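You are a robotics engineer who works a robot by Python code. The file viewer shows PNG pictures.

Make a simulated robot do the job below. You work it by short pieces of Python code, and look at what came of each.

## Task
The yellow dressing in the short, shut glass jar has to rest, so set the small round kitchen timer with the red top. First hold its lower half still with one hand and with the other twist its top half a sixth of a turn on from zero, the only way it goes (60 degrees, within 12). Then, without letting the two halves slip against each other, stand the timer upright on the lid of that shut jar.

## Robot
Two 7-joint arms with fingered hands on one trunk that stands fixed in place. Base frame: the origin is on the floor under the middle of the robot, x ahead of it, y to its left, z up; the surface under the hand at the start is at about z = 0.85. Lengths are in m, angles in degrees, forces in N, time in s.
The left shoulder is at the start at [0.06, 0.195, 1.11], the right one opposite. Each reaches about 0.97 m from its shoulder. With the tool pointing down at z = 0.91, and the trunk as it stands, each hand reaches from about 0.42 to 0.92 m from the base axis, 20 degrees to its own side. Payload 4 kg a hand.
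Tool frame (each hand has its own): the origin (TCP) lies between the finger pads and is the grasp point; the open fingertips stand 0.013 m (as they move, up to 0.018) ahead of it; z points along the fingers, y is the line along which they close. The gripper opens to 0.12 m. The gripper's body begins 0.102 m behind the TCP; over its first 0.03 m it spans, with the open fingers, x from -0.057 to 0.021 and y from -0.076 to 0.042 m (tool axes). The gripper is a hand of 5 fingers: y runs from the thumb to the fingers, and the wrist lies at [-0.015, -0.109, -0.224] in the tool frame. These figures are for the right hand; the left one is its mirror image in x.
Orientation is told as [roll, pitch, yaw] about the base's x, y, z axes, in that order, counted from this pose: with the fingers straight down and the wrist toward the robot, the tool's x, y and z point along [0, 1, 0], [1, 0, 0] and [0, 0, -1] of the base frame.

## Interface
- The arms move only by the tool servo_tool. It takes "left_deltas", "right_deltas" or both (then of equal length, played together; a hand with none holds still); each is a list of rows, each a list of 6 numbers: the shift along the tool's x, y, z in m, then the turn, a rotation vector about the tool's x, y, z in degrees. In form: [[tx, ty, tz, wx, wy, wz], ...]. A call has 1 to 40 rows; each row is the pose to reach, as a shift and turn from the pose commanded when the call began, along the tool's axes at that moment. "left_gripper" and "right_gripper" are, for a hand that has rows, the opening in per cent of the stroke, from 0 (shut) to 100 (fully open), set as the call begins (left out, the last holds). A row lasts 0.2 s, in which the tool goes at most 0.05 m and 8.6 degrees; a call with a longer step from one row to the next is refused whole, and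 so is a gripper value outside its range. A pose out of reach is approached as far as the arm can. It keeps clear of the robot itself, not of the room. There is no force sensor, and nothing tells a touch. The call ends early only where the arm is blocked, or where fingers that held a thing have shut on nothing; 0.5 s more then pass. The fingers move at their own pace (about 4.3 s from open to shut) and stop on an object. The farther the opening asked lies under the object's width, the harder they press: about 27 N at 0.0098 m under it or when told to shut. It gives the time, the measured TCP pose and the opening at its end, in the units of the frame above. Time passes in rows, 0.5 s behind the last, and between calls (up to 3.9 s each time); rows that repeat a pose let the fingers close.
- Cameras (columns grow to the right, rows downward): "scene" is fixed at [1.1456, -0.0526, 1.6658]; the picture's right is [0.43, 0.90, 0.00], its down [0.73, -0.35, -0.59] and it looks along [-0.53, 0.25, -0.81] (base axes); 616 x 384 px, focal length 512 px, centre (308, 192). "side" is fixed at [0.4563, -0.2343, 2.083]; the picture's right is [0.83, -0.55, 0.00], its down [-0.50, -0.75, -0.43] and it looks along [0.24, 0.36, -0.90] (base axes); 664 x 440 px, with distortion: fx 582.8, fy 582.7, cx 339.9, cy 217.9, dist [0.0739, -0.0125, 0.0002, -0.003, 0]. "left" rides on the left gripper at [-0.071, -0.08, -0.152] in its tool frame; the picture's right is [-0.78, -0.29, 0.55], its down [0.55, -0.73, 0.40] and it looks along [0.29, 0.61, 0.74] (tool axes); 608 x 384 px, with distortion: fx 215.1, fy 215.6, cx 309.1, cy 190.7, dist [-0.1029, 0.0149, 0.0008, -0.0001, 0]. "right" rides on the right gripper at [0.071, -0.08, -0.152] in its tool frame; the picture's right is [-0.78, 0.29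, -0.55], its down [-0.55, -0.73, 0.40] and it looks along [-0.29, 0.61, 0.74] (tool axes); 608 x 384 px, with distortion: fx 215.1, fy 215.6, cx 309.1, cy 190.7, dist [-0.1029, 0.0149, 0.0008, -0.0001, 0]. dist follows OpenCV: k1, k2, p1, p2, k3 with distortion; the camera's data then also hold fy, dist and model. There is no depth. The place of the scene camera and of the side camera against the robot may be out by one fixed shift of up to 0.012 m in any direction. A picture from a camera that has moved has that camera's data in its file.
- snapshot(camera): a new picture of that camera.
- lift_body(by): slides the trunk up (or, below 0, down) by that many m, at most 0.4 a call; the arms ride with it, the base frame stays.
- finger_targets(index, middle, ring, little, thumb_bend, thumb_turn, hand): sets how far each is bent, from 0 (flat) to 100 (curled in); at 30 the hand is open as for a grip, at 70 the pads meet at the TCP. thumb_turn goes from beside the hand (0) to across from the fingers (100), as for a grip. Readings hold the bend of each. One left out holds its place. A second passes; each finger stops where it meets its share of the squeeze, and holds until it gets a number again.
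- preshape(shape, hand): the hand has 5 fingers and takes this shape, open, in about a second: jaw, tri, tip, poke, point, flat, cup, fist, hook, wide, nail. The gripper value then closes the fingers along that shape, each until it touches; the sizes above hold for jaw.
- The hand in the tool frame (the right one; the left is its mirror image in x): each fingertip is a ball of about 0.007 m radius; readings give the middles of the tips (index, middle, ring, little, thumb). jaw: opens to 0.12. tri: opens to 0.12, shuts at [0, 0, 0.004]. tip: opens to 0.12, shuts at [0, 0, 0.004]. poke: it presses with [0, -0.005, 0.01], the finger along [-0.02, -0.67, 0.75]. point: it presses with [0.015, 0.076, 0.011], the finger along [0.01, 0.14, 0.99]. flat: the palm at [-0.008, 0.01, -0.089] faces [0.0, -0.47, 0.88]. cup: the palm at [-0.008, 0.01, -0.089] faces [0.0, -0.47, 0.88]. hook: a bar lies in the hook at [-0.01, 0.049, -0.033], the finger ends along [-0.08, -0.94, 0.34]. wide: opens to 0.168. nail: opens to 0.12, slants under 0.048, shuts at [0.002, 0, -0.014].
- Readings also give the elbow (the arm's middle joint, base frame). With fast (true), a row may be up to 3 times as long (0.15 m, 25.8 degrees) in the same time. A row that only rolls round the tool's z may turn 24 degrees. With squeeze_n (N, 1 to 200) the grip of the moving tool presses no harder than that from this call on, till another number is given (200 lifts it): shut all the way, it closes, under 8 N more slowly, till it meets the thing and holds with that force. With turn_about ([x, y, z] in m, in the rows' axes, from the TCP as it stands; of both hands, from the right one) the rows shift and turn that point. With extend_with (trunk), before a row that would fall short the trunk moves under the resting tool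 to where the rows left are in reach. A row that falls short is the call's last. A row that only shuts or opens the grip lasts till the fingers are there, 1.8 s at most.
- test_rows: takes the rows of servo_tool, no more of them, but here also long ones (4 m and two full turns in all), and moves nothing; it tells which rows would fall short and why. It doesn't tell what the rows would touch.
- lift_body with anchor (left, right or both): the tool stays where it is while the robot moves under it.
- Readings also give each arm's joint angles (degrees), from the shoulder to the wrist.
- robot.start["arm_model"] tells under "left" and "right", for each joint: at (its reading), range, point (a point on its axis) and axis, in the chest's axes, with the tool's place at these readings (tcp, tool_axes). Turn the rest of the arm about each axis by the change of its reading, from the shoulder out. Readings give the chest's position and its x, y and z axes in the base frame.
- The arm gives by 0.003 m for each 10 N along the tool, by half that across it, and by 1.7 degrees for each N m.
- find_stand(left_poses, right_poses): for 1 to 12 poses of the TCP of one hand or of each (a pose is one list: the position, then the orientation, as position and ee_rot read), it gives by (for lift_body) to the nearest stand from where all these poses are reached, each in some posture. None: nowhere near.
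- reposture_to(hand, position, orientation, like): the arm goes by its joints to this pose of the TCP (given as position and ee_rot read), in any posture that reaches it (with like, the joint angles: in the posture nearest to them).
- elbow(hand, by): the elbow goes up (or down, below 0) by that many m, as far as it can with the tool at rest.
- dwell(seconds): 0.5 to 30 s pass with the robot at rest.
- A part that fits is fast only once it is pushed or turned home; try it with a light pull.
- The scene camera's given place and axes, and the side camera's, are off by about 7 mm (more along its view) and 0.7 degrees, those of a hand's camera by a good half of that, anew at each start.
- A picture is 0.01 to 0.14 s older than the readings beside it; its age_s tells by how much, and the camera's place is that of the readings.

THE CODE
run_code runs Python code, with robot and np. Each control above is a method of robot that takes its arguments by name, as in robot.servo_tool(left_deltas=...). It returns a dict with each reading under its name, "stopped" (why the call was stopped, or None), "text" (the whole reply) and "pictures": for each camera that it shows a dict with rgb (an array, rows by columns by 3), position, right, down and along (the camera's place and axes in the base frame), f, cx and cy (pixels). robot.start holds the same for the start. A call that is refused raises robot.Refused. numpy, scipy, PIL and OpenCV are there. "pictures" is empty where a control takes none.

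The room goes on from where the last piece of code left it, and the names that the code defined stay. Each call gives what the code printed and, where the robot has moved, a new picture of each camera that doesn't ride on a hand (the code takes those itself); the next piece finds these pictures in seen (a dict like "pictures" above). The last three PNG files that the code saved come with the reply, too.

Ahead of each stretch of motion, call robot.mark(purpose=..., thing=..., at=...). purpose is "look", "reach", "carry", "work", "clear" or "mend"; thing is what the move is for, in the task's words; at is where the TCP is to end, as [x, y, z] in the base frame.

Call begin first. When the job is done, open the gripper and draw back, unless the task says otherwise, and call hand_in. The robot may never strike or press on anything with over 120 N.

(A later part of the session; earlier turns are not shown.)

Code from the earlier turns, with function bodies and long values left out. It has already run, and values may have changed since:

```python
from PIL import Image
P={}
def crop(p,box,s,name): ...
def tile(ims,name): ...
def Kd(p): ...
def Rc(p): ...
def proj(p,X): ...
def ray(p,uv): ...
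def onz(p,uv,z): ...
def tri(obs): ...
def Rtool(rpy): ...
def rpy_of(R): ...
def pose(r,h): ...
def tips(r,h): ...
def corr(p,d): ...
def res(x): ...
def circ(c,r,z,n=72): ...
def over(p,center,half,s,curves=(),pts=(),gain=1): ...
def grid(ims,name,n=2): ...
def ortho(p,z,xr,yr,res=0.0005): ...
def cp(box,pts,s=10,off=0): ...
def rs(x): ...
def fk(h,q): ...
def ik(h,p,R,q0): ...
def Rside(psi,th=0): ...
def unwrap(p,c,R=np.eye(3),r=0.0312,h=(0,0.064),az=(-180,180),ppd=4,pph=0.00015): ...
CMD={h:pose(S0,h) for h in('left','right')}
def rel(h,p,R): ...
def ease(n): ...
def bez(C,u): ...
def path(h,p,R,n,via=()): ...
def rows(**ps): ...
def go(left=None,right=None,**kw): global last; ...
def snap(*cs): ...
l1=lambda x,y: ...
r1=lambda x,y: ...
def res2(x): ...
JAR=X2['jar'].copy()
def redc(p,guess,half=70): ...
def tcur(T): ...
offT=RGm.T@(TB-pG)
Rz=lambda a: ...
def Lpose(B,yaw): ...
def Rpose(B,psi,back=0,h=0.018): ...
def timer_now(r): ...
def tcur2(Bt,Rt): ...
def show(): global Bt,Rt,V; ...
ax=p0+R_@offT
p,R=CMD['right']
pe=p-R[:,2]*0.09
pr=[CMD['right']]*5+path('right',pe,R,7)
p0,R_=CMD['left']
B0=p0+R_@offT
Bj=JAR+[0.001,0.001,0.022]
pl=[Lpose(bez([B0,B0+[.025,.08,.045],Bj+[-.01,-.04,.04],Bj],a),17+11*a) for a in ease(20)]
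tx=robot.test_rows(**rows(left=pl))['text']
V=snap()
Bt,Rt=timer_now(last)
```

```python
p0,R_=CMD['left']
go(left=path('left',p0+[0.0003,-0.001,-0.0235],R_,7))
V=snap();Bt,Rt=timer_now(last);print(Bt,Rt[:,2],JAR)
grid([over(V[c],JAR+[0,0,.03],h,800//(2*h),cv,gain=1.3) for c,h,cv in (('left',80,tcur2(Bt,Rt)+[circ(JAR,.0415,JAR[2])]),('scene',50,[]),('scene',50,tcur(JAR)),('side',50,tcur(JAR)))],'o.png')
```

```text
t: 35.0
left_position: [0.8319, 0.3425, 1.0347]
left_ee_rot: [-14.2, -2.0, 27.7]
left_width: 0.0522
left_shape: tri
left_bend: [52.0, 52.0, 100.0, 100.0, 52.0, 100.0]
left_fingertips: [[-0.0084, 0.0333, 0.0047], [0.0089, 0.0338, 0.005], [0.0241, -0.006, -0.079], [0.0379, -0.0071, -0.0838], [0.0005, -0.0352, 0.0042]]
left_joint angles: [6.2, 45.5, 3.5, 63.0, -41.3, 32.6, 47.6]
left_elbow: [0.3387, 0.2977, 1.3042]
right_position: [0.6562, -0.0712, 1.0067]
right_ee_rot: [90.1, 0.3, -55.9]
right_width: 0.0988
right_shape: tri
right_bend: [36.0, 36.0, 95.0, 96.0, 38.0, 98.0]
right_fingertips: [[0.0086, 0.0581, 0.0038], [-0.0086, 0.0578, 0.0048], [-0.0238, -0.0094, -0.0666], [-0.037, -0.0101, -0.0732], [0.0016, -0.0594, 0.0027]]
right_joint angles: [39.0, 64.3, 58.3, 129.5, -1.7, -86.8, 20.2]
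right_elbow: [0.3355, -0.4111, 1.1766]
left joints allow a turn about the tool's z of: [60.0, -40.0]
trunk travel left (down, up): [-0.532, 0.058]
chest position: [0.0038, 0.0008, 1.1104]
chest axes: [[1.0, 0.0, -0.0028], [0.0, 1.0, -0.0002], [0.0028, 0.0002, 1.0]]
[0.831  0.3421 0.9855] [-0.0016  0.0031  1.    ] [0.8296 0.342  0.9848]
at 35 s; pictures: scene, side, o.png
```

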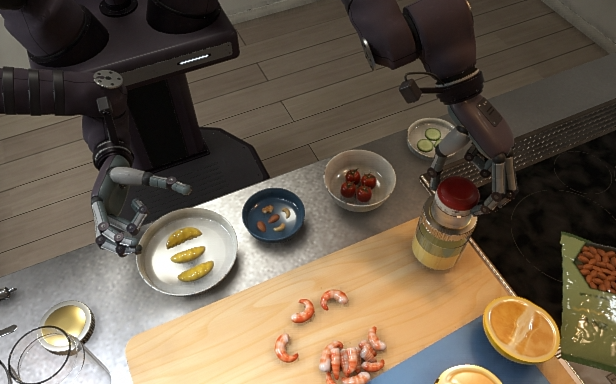

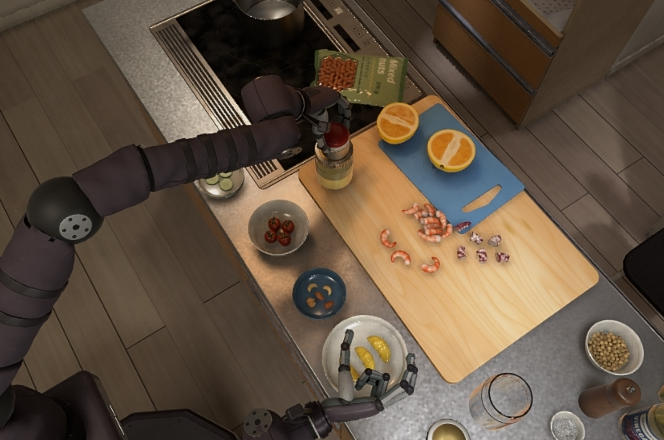

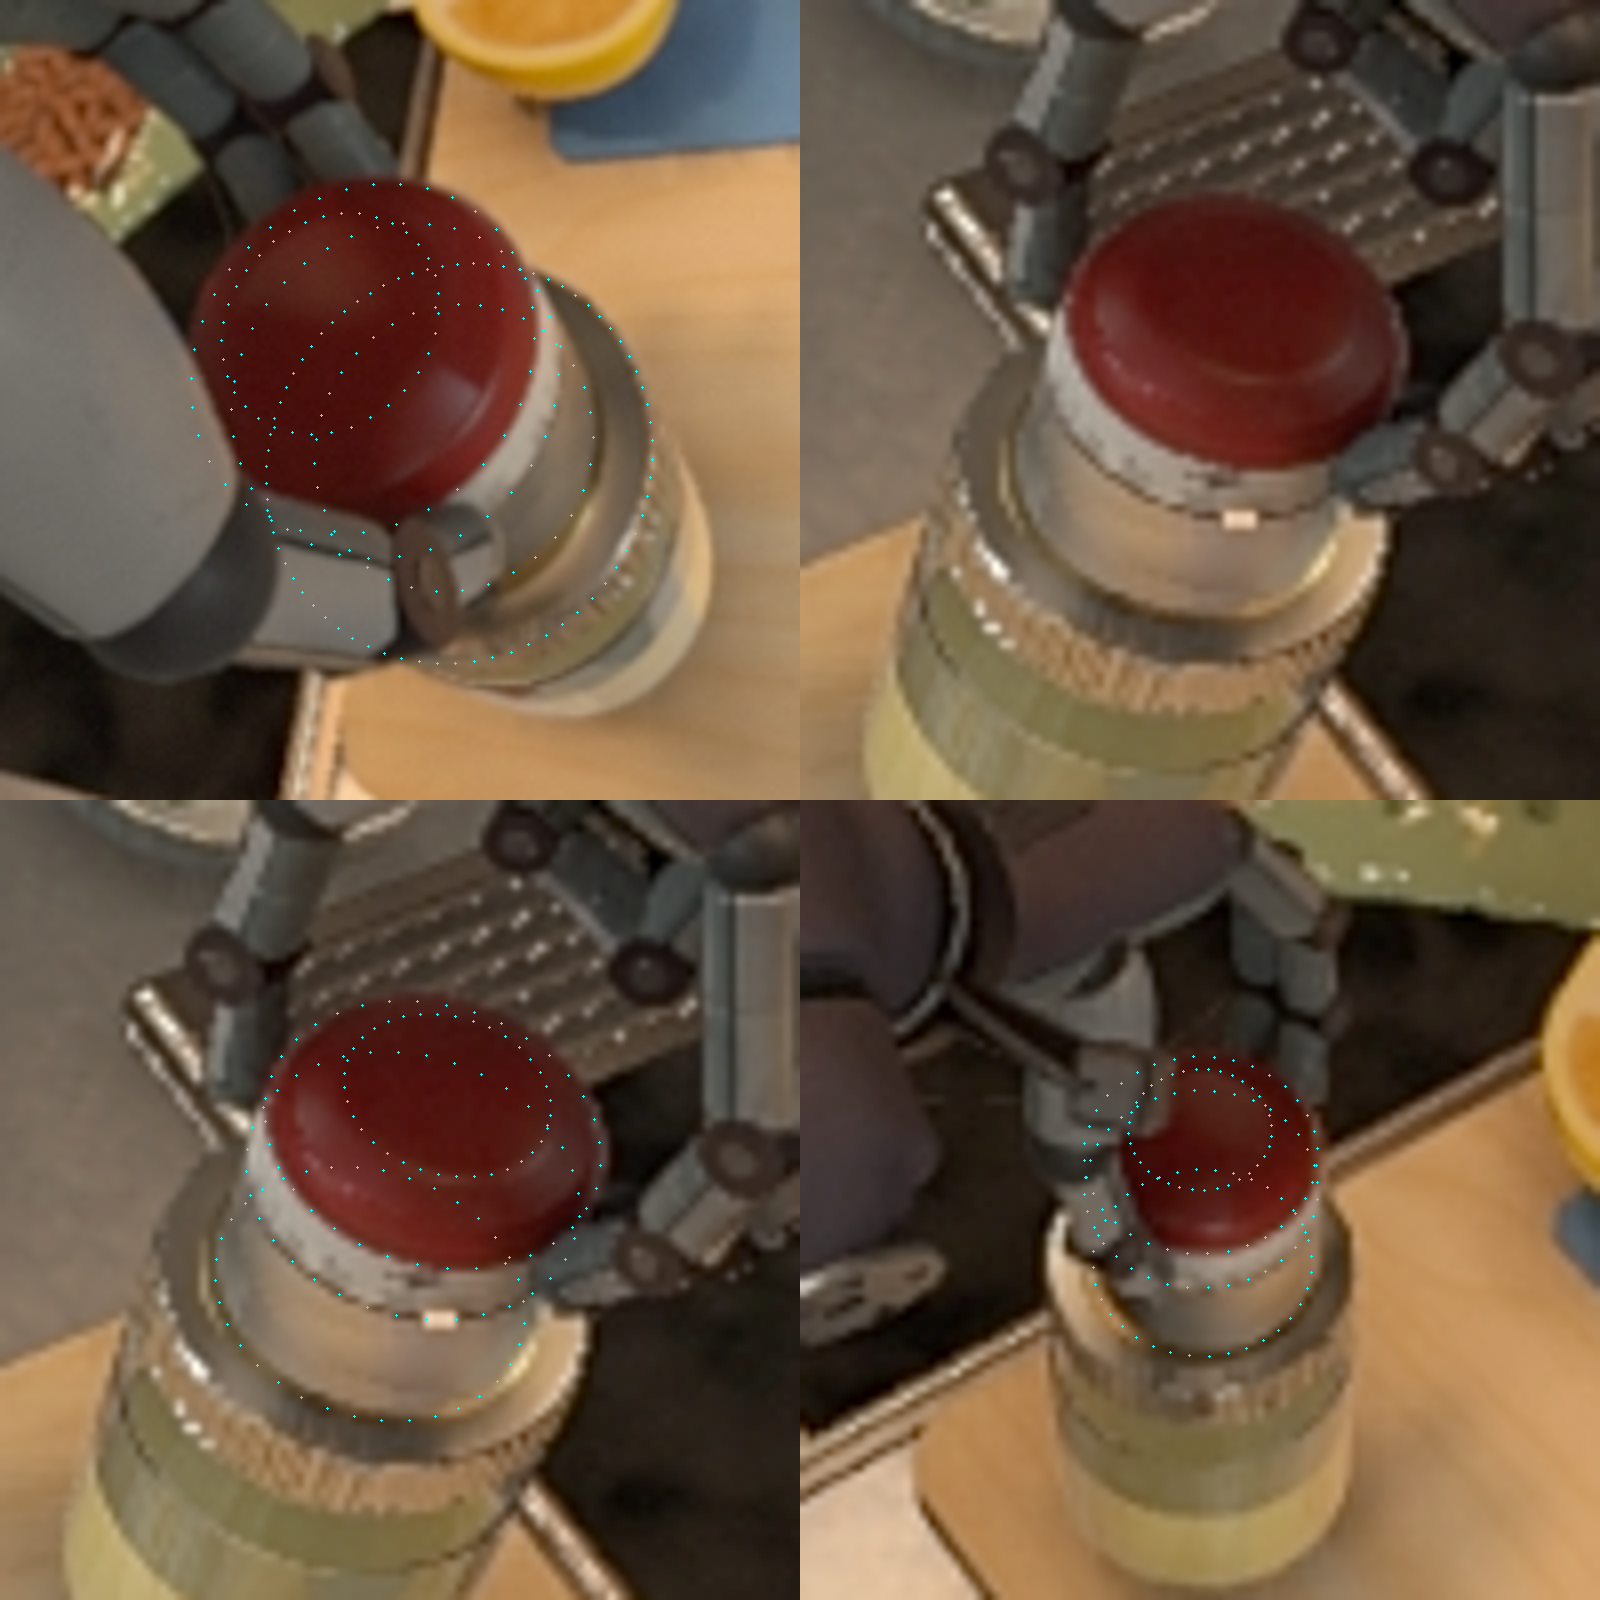

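```python
p0,R_=CMD['left'];side=Rz(28)@np.array([0,1.,0])
pe=p0+[-0.11,0.125,0.045]
pl=[CMD['left']]*6+path('left',pe,R_,12,via=[p0+side*0.03+[0,0,.04],p0+side*0.09+[0,0,.05]])
HPl=np.array([[-.0086,.055,.005],[.0087,.055,.005],[0,-.055,.004],[-.016,.064,-.015],[0,-.056,-.023],[.023,.029,-.04],[.023,-.004,-.044]])
def clr(X):
    d=X-JAR;return np.hypot(np.maximum(np.linalg.norm(d[:,:2],axis=1)-.031,0),np.maximum(d[:,2]-.065,0)).min()-.008
print([round(clr(a[0]+HPl@a[1].T),3) for a in pl])
assert min(clr(a[0]+HPl@a[1].T) for a in pl)>.008
tx=robot.test_rows(**rows(left=pl))['text'];assert tx.startswith('every row'),tx
robot.mark(purpose='clear',thing='kitchen timer',at=pe.tolist())
go(left=pl,left_gripper=82)
V=snap()
grid([over(V[c],JAR+[0,0,.03],h,800//(2*h),cv,gain=1.4) for c,h,cv in (('left',50,[]),('left',50,tcur(JAR)),('scene',50,tcur(JAR)),('side',50,tcur(JAR)))],'o.png')
grid([unwrap(V['left'],JAR+[.001,.001,0],az=(70,250),ppd=6,pph=.00015),unwrap(V['scene'],JAR+[.001,.001,0],az=(-130,50),ppd=6,pph=.00015)],'u.png',1)
grid([Image.fromarray(np.clip(np.abs(V[c]['rgb'].astype(int)-P[c]['rgb'])*3,0,255).astype(np.uint8)) for c in ('scene','side')],'d.png')
```

```text
[np.float64(0.012), np.float64(0.012), np.float64(0.012), np.float64(0.012), np.float64(0.012), np.float64(0.012), np.float64(0.014), np.float64(0.014), np.float64(0.015), np.float64(0.02), np.float64(0.029), np.float64(0.042), np.float64(0.057), np.float64(0.074), np.float64(0.09), np.float64(0.104), np.float64(0.113), np.float64(0.117)]
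t: 39.9
left_position: [0.7213, 0.4676, 1.0784]
left_ee_rot: [-14.2, -2.0, 27.7]
left_width: 0.0991
left_shape: tri
left_bend: [37.0, 37.0, 95.0, 96.0, 37.0, 98.0]
left_fingertips: [[-0.0087, 0.056, 0.0048], [0.0092, 0.0561, 0.0048], [0.0238, -0.0098, -0.0651], [0.0368, -0.0103, -0.0734], [-0.0005, -0.0565, 0.0043]]
left_joint angles: [22.6, 27.7, 10.9, 78.3, -32.7, 30.5, 31.4]
left_elbow: [0.2441, 0.3613, 1.3629]
right_position: [0.6562, -0.0709, 1.0067]
right_ee_rot: [90.1, 0.3, -55.9]
right_width: 0.0988
right_shape: tri
right_bend: [36.0, 36.0, 95.0, 96.0, 38.0, 98.0]
right_fingertips: [[0.0086, 0.0581, 0.0038], [-0.0086, 0.0578, 0.0048], [-0.0238, -0.0094, -0.0666], [-0.037, -0.0101, -0.0732], [0.0016, -0.0594, 0.0027]]
right_joint angles: [39.0, 64.4, 58.3, 129.4, -1.7, -86.7, 20.2]
right_elbow: [0.3359, -0.4118, 1.1739]
left joints allow a turn about the tool's z of: [70.0, -80.0]
trunk travel left (down, up): [-0.532, 0.058]
chest position: [0.0023, 0.0003, 1.1095]
chest axes: [[1.0, 0.0, -0.0023], [0.0, 1.0, -0.0005], [0.0023, 0.0005, 1.0]]
at 40 s; pictures: scene, side, o.png, u.png, d.png
```

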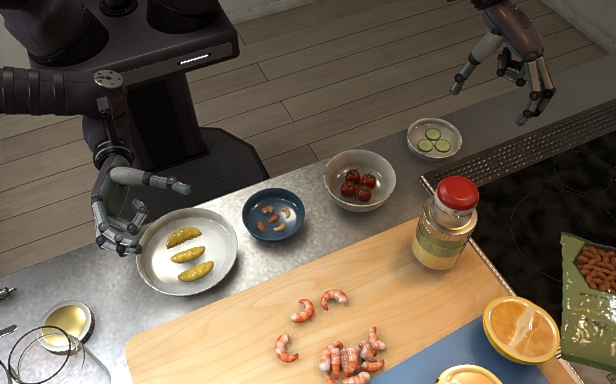

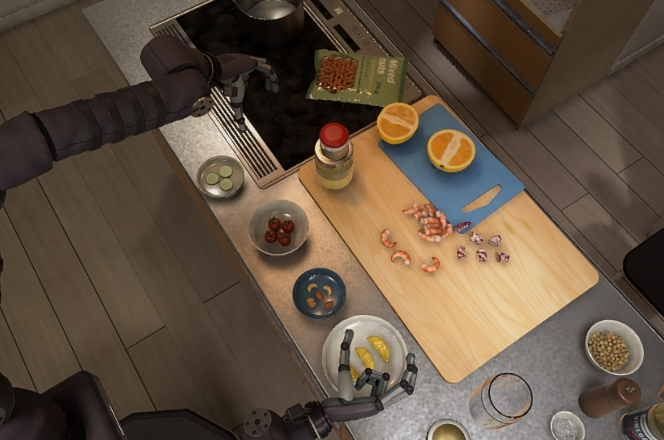

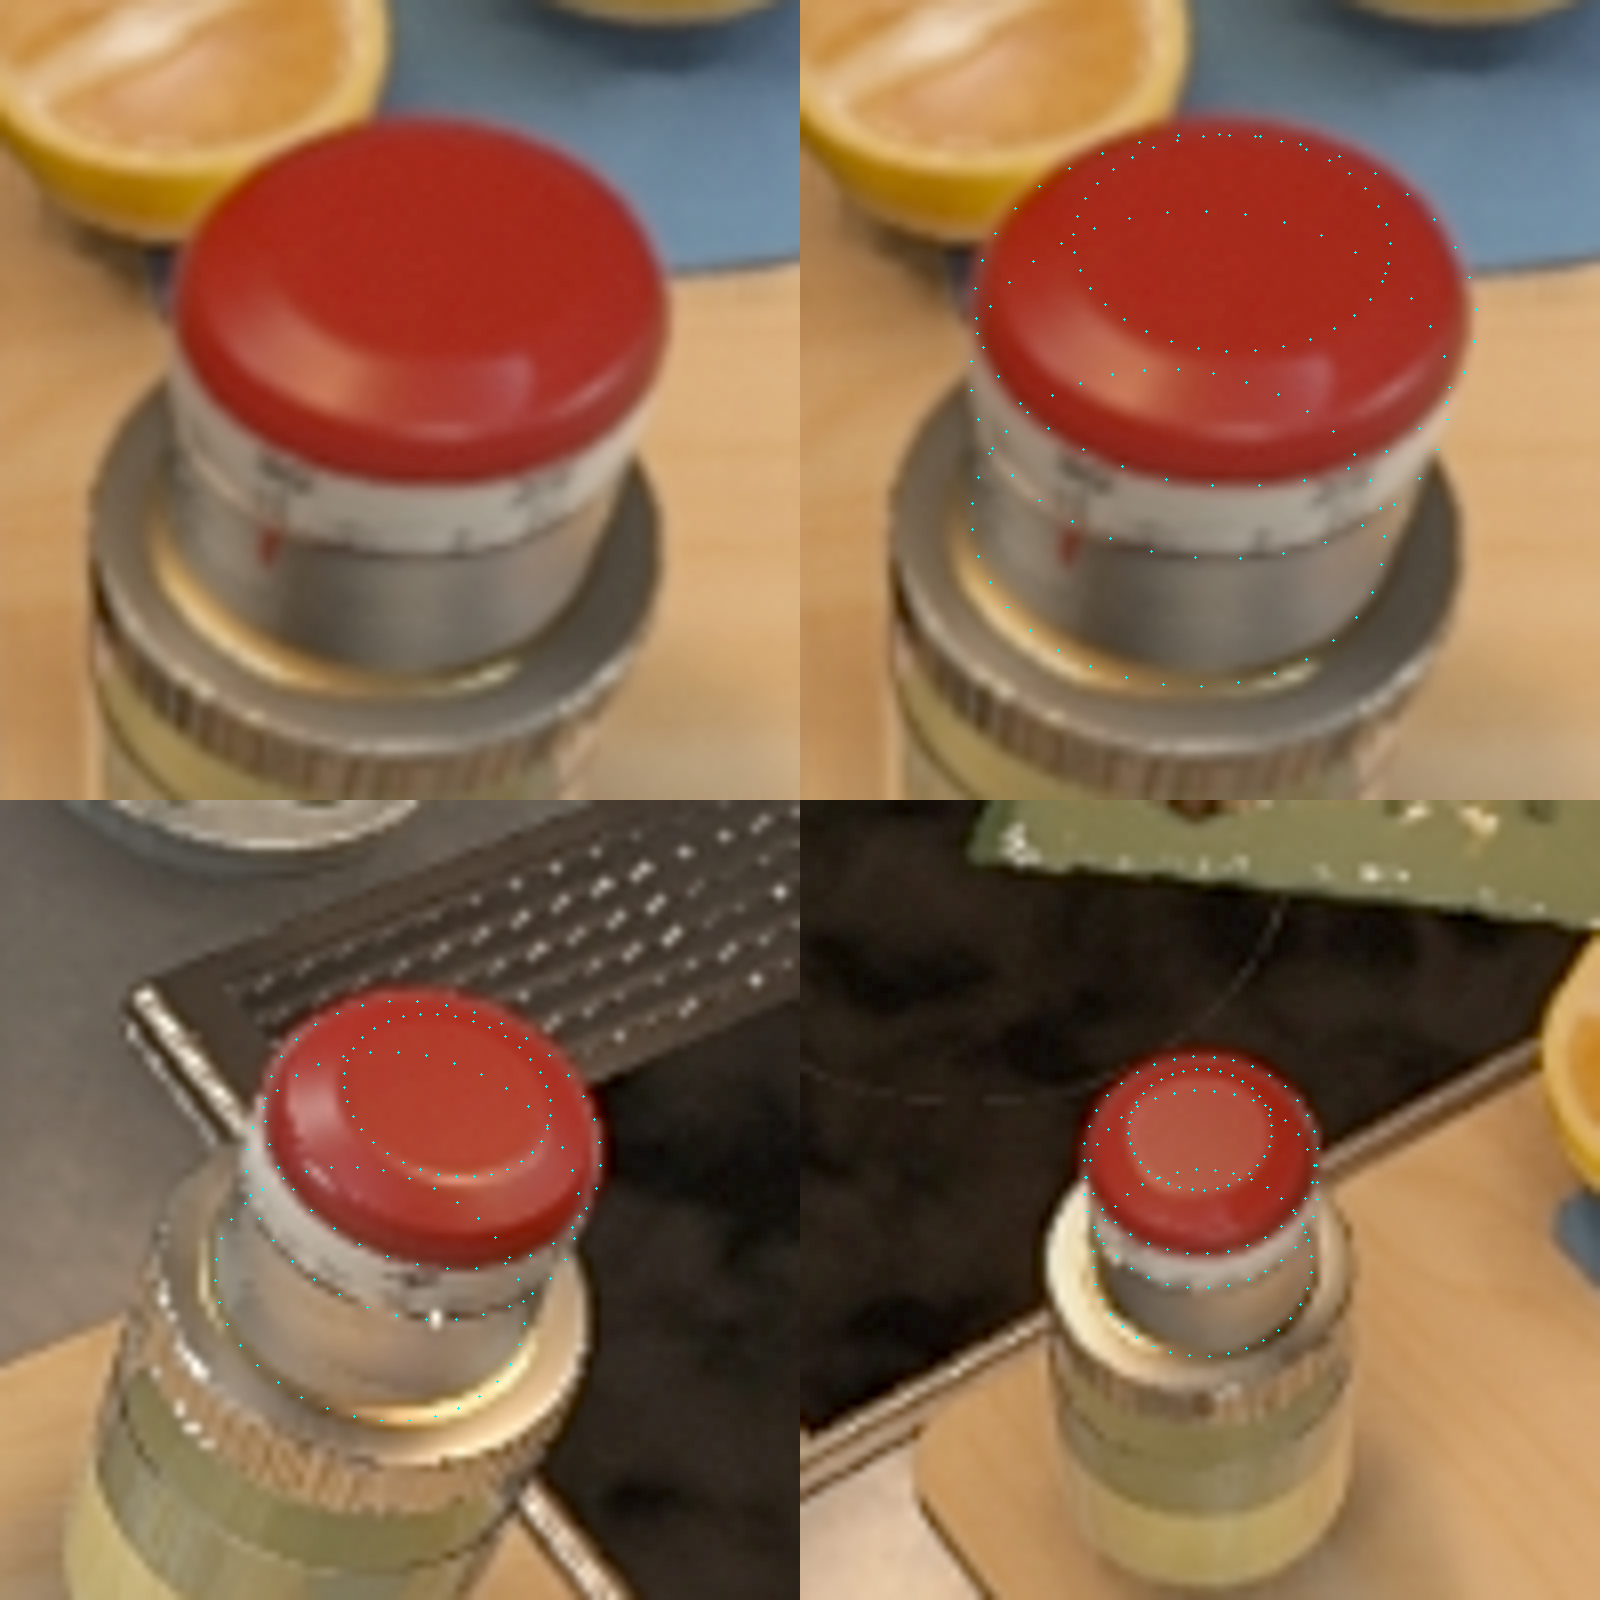

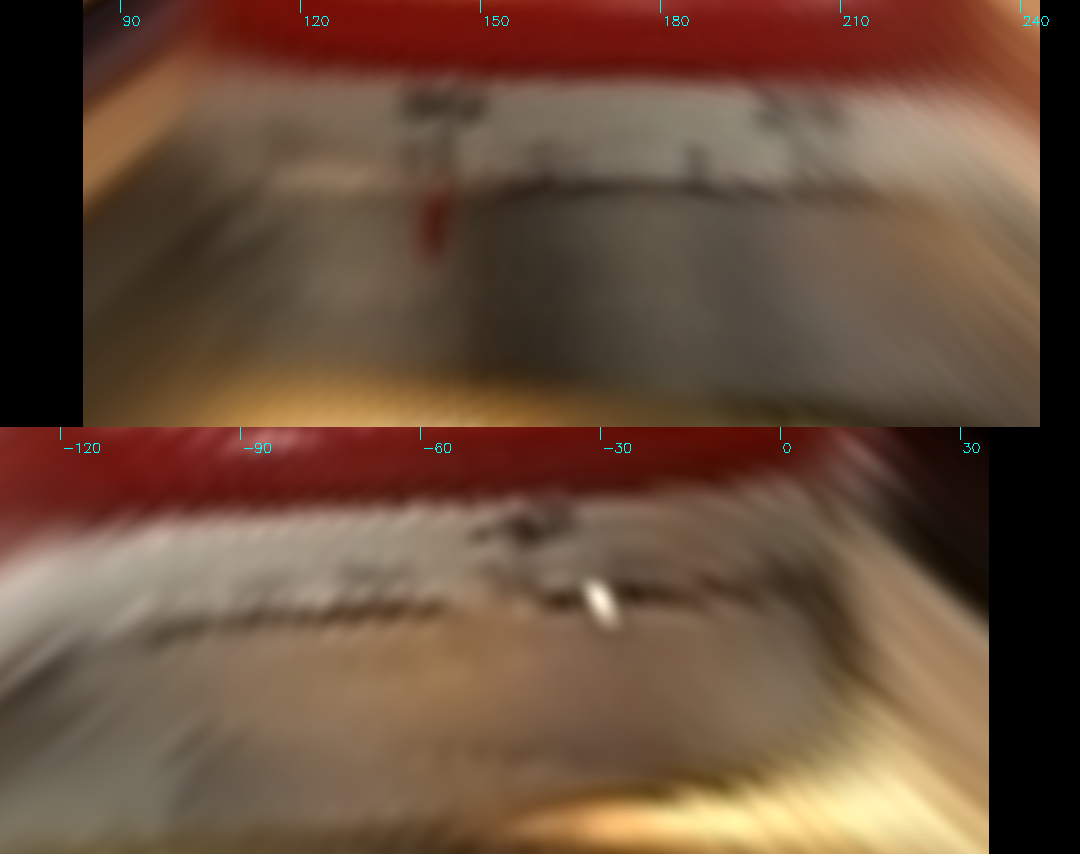

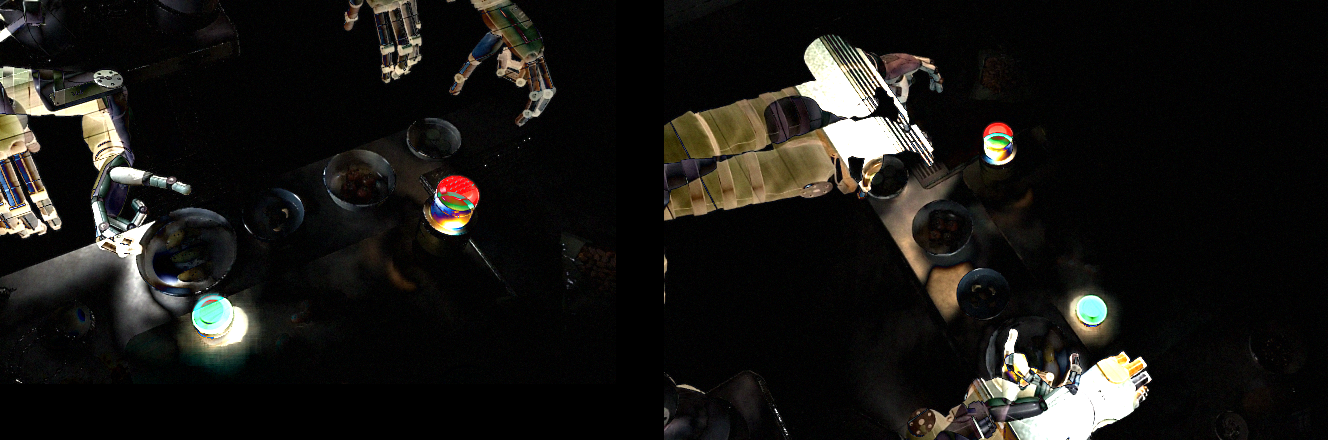

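Request:
hand_in()

```text
Handed in.
```

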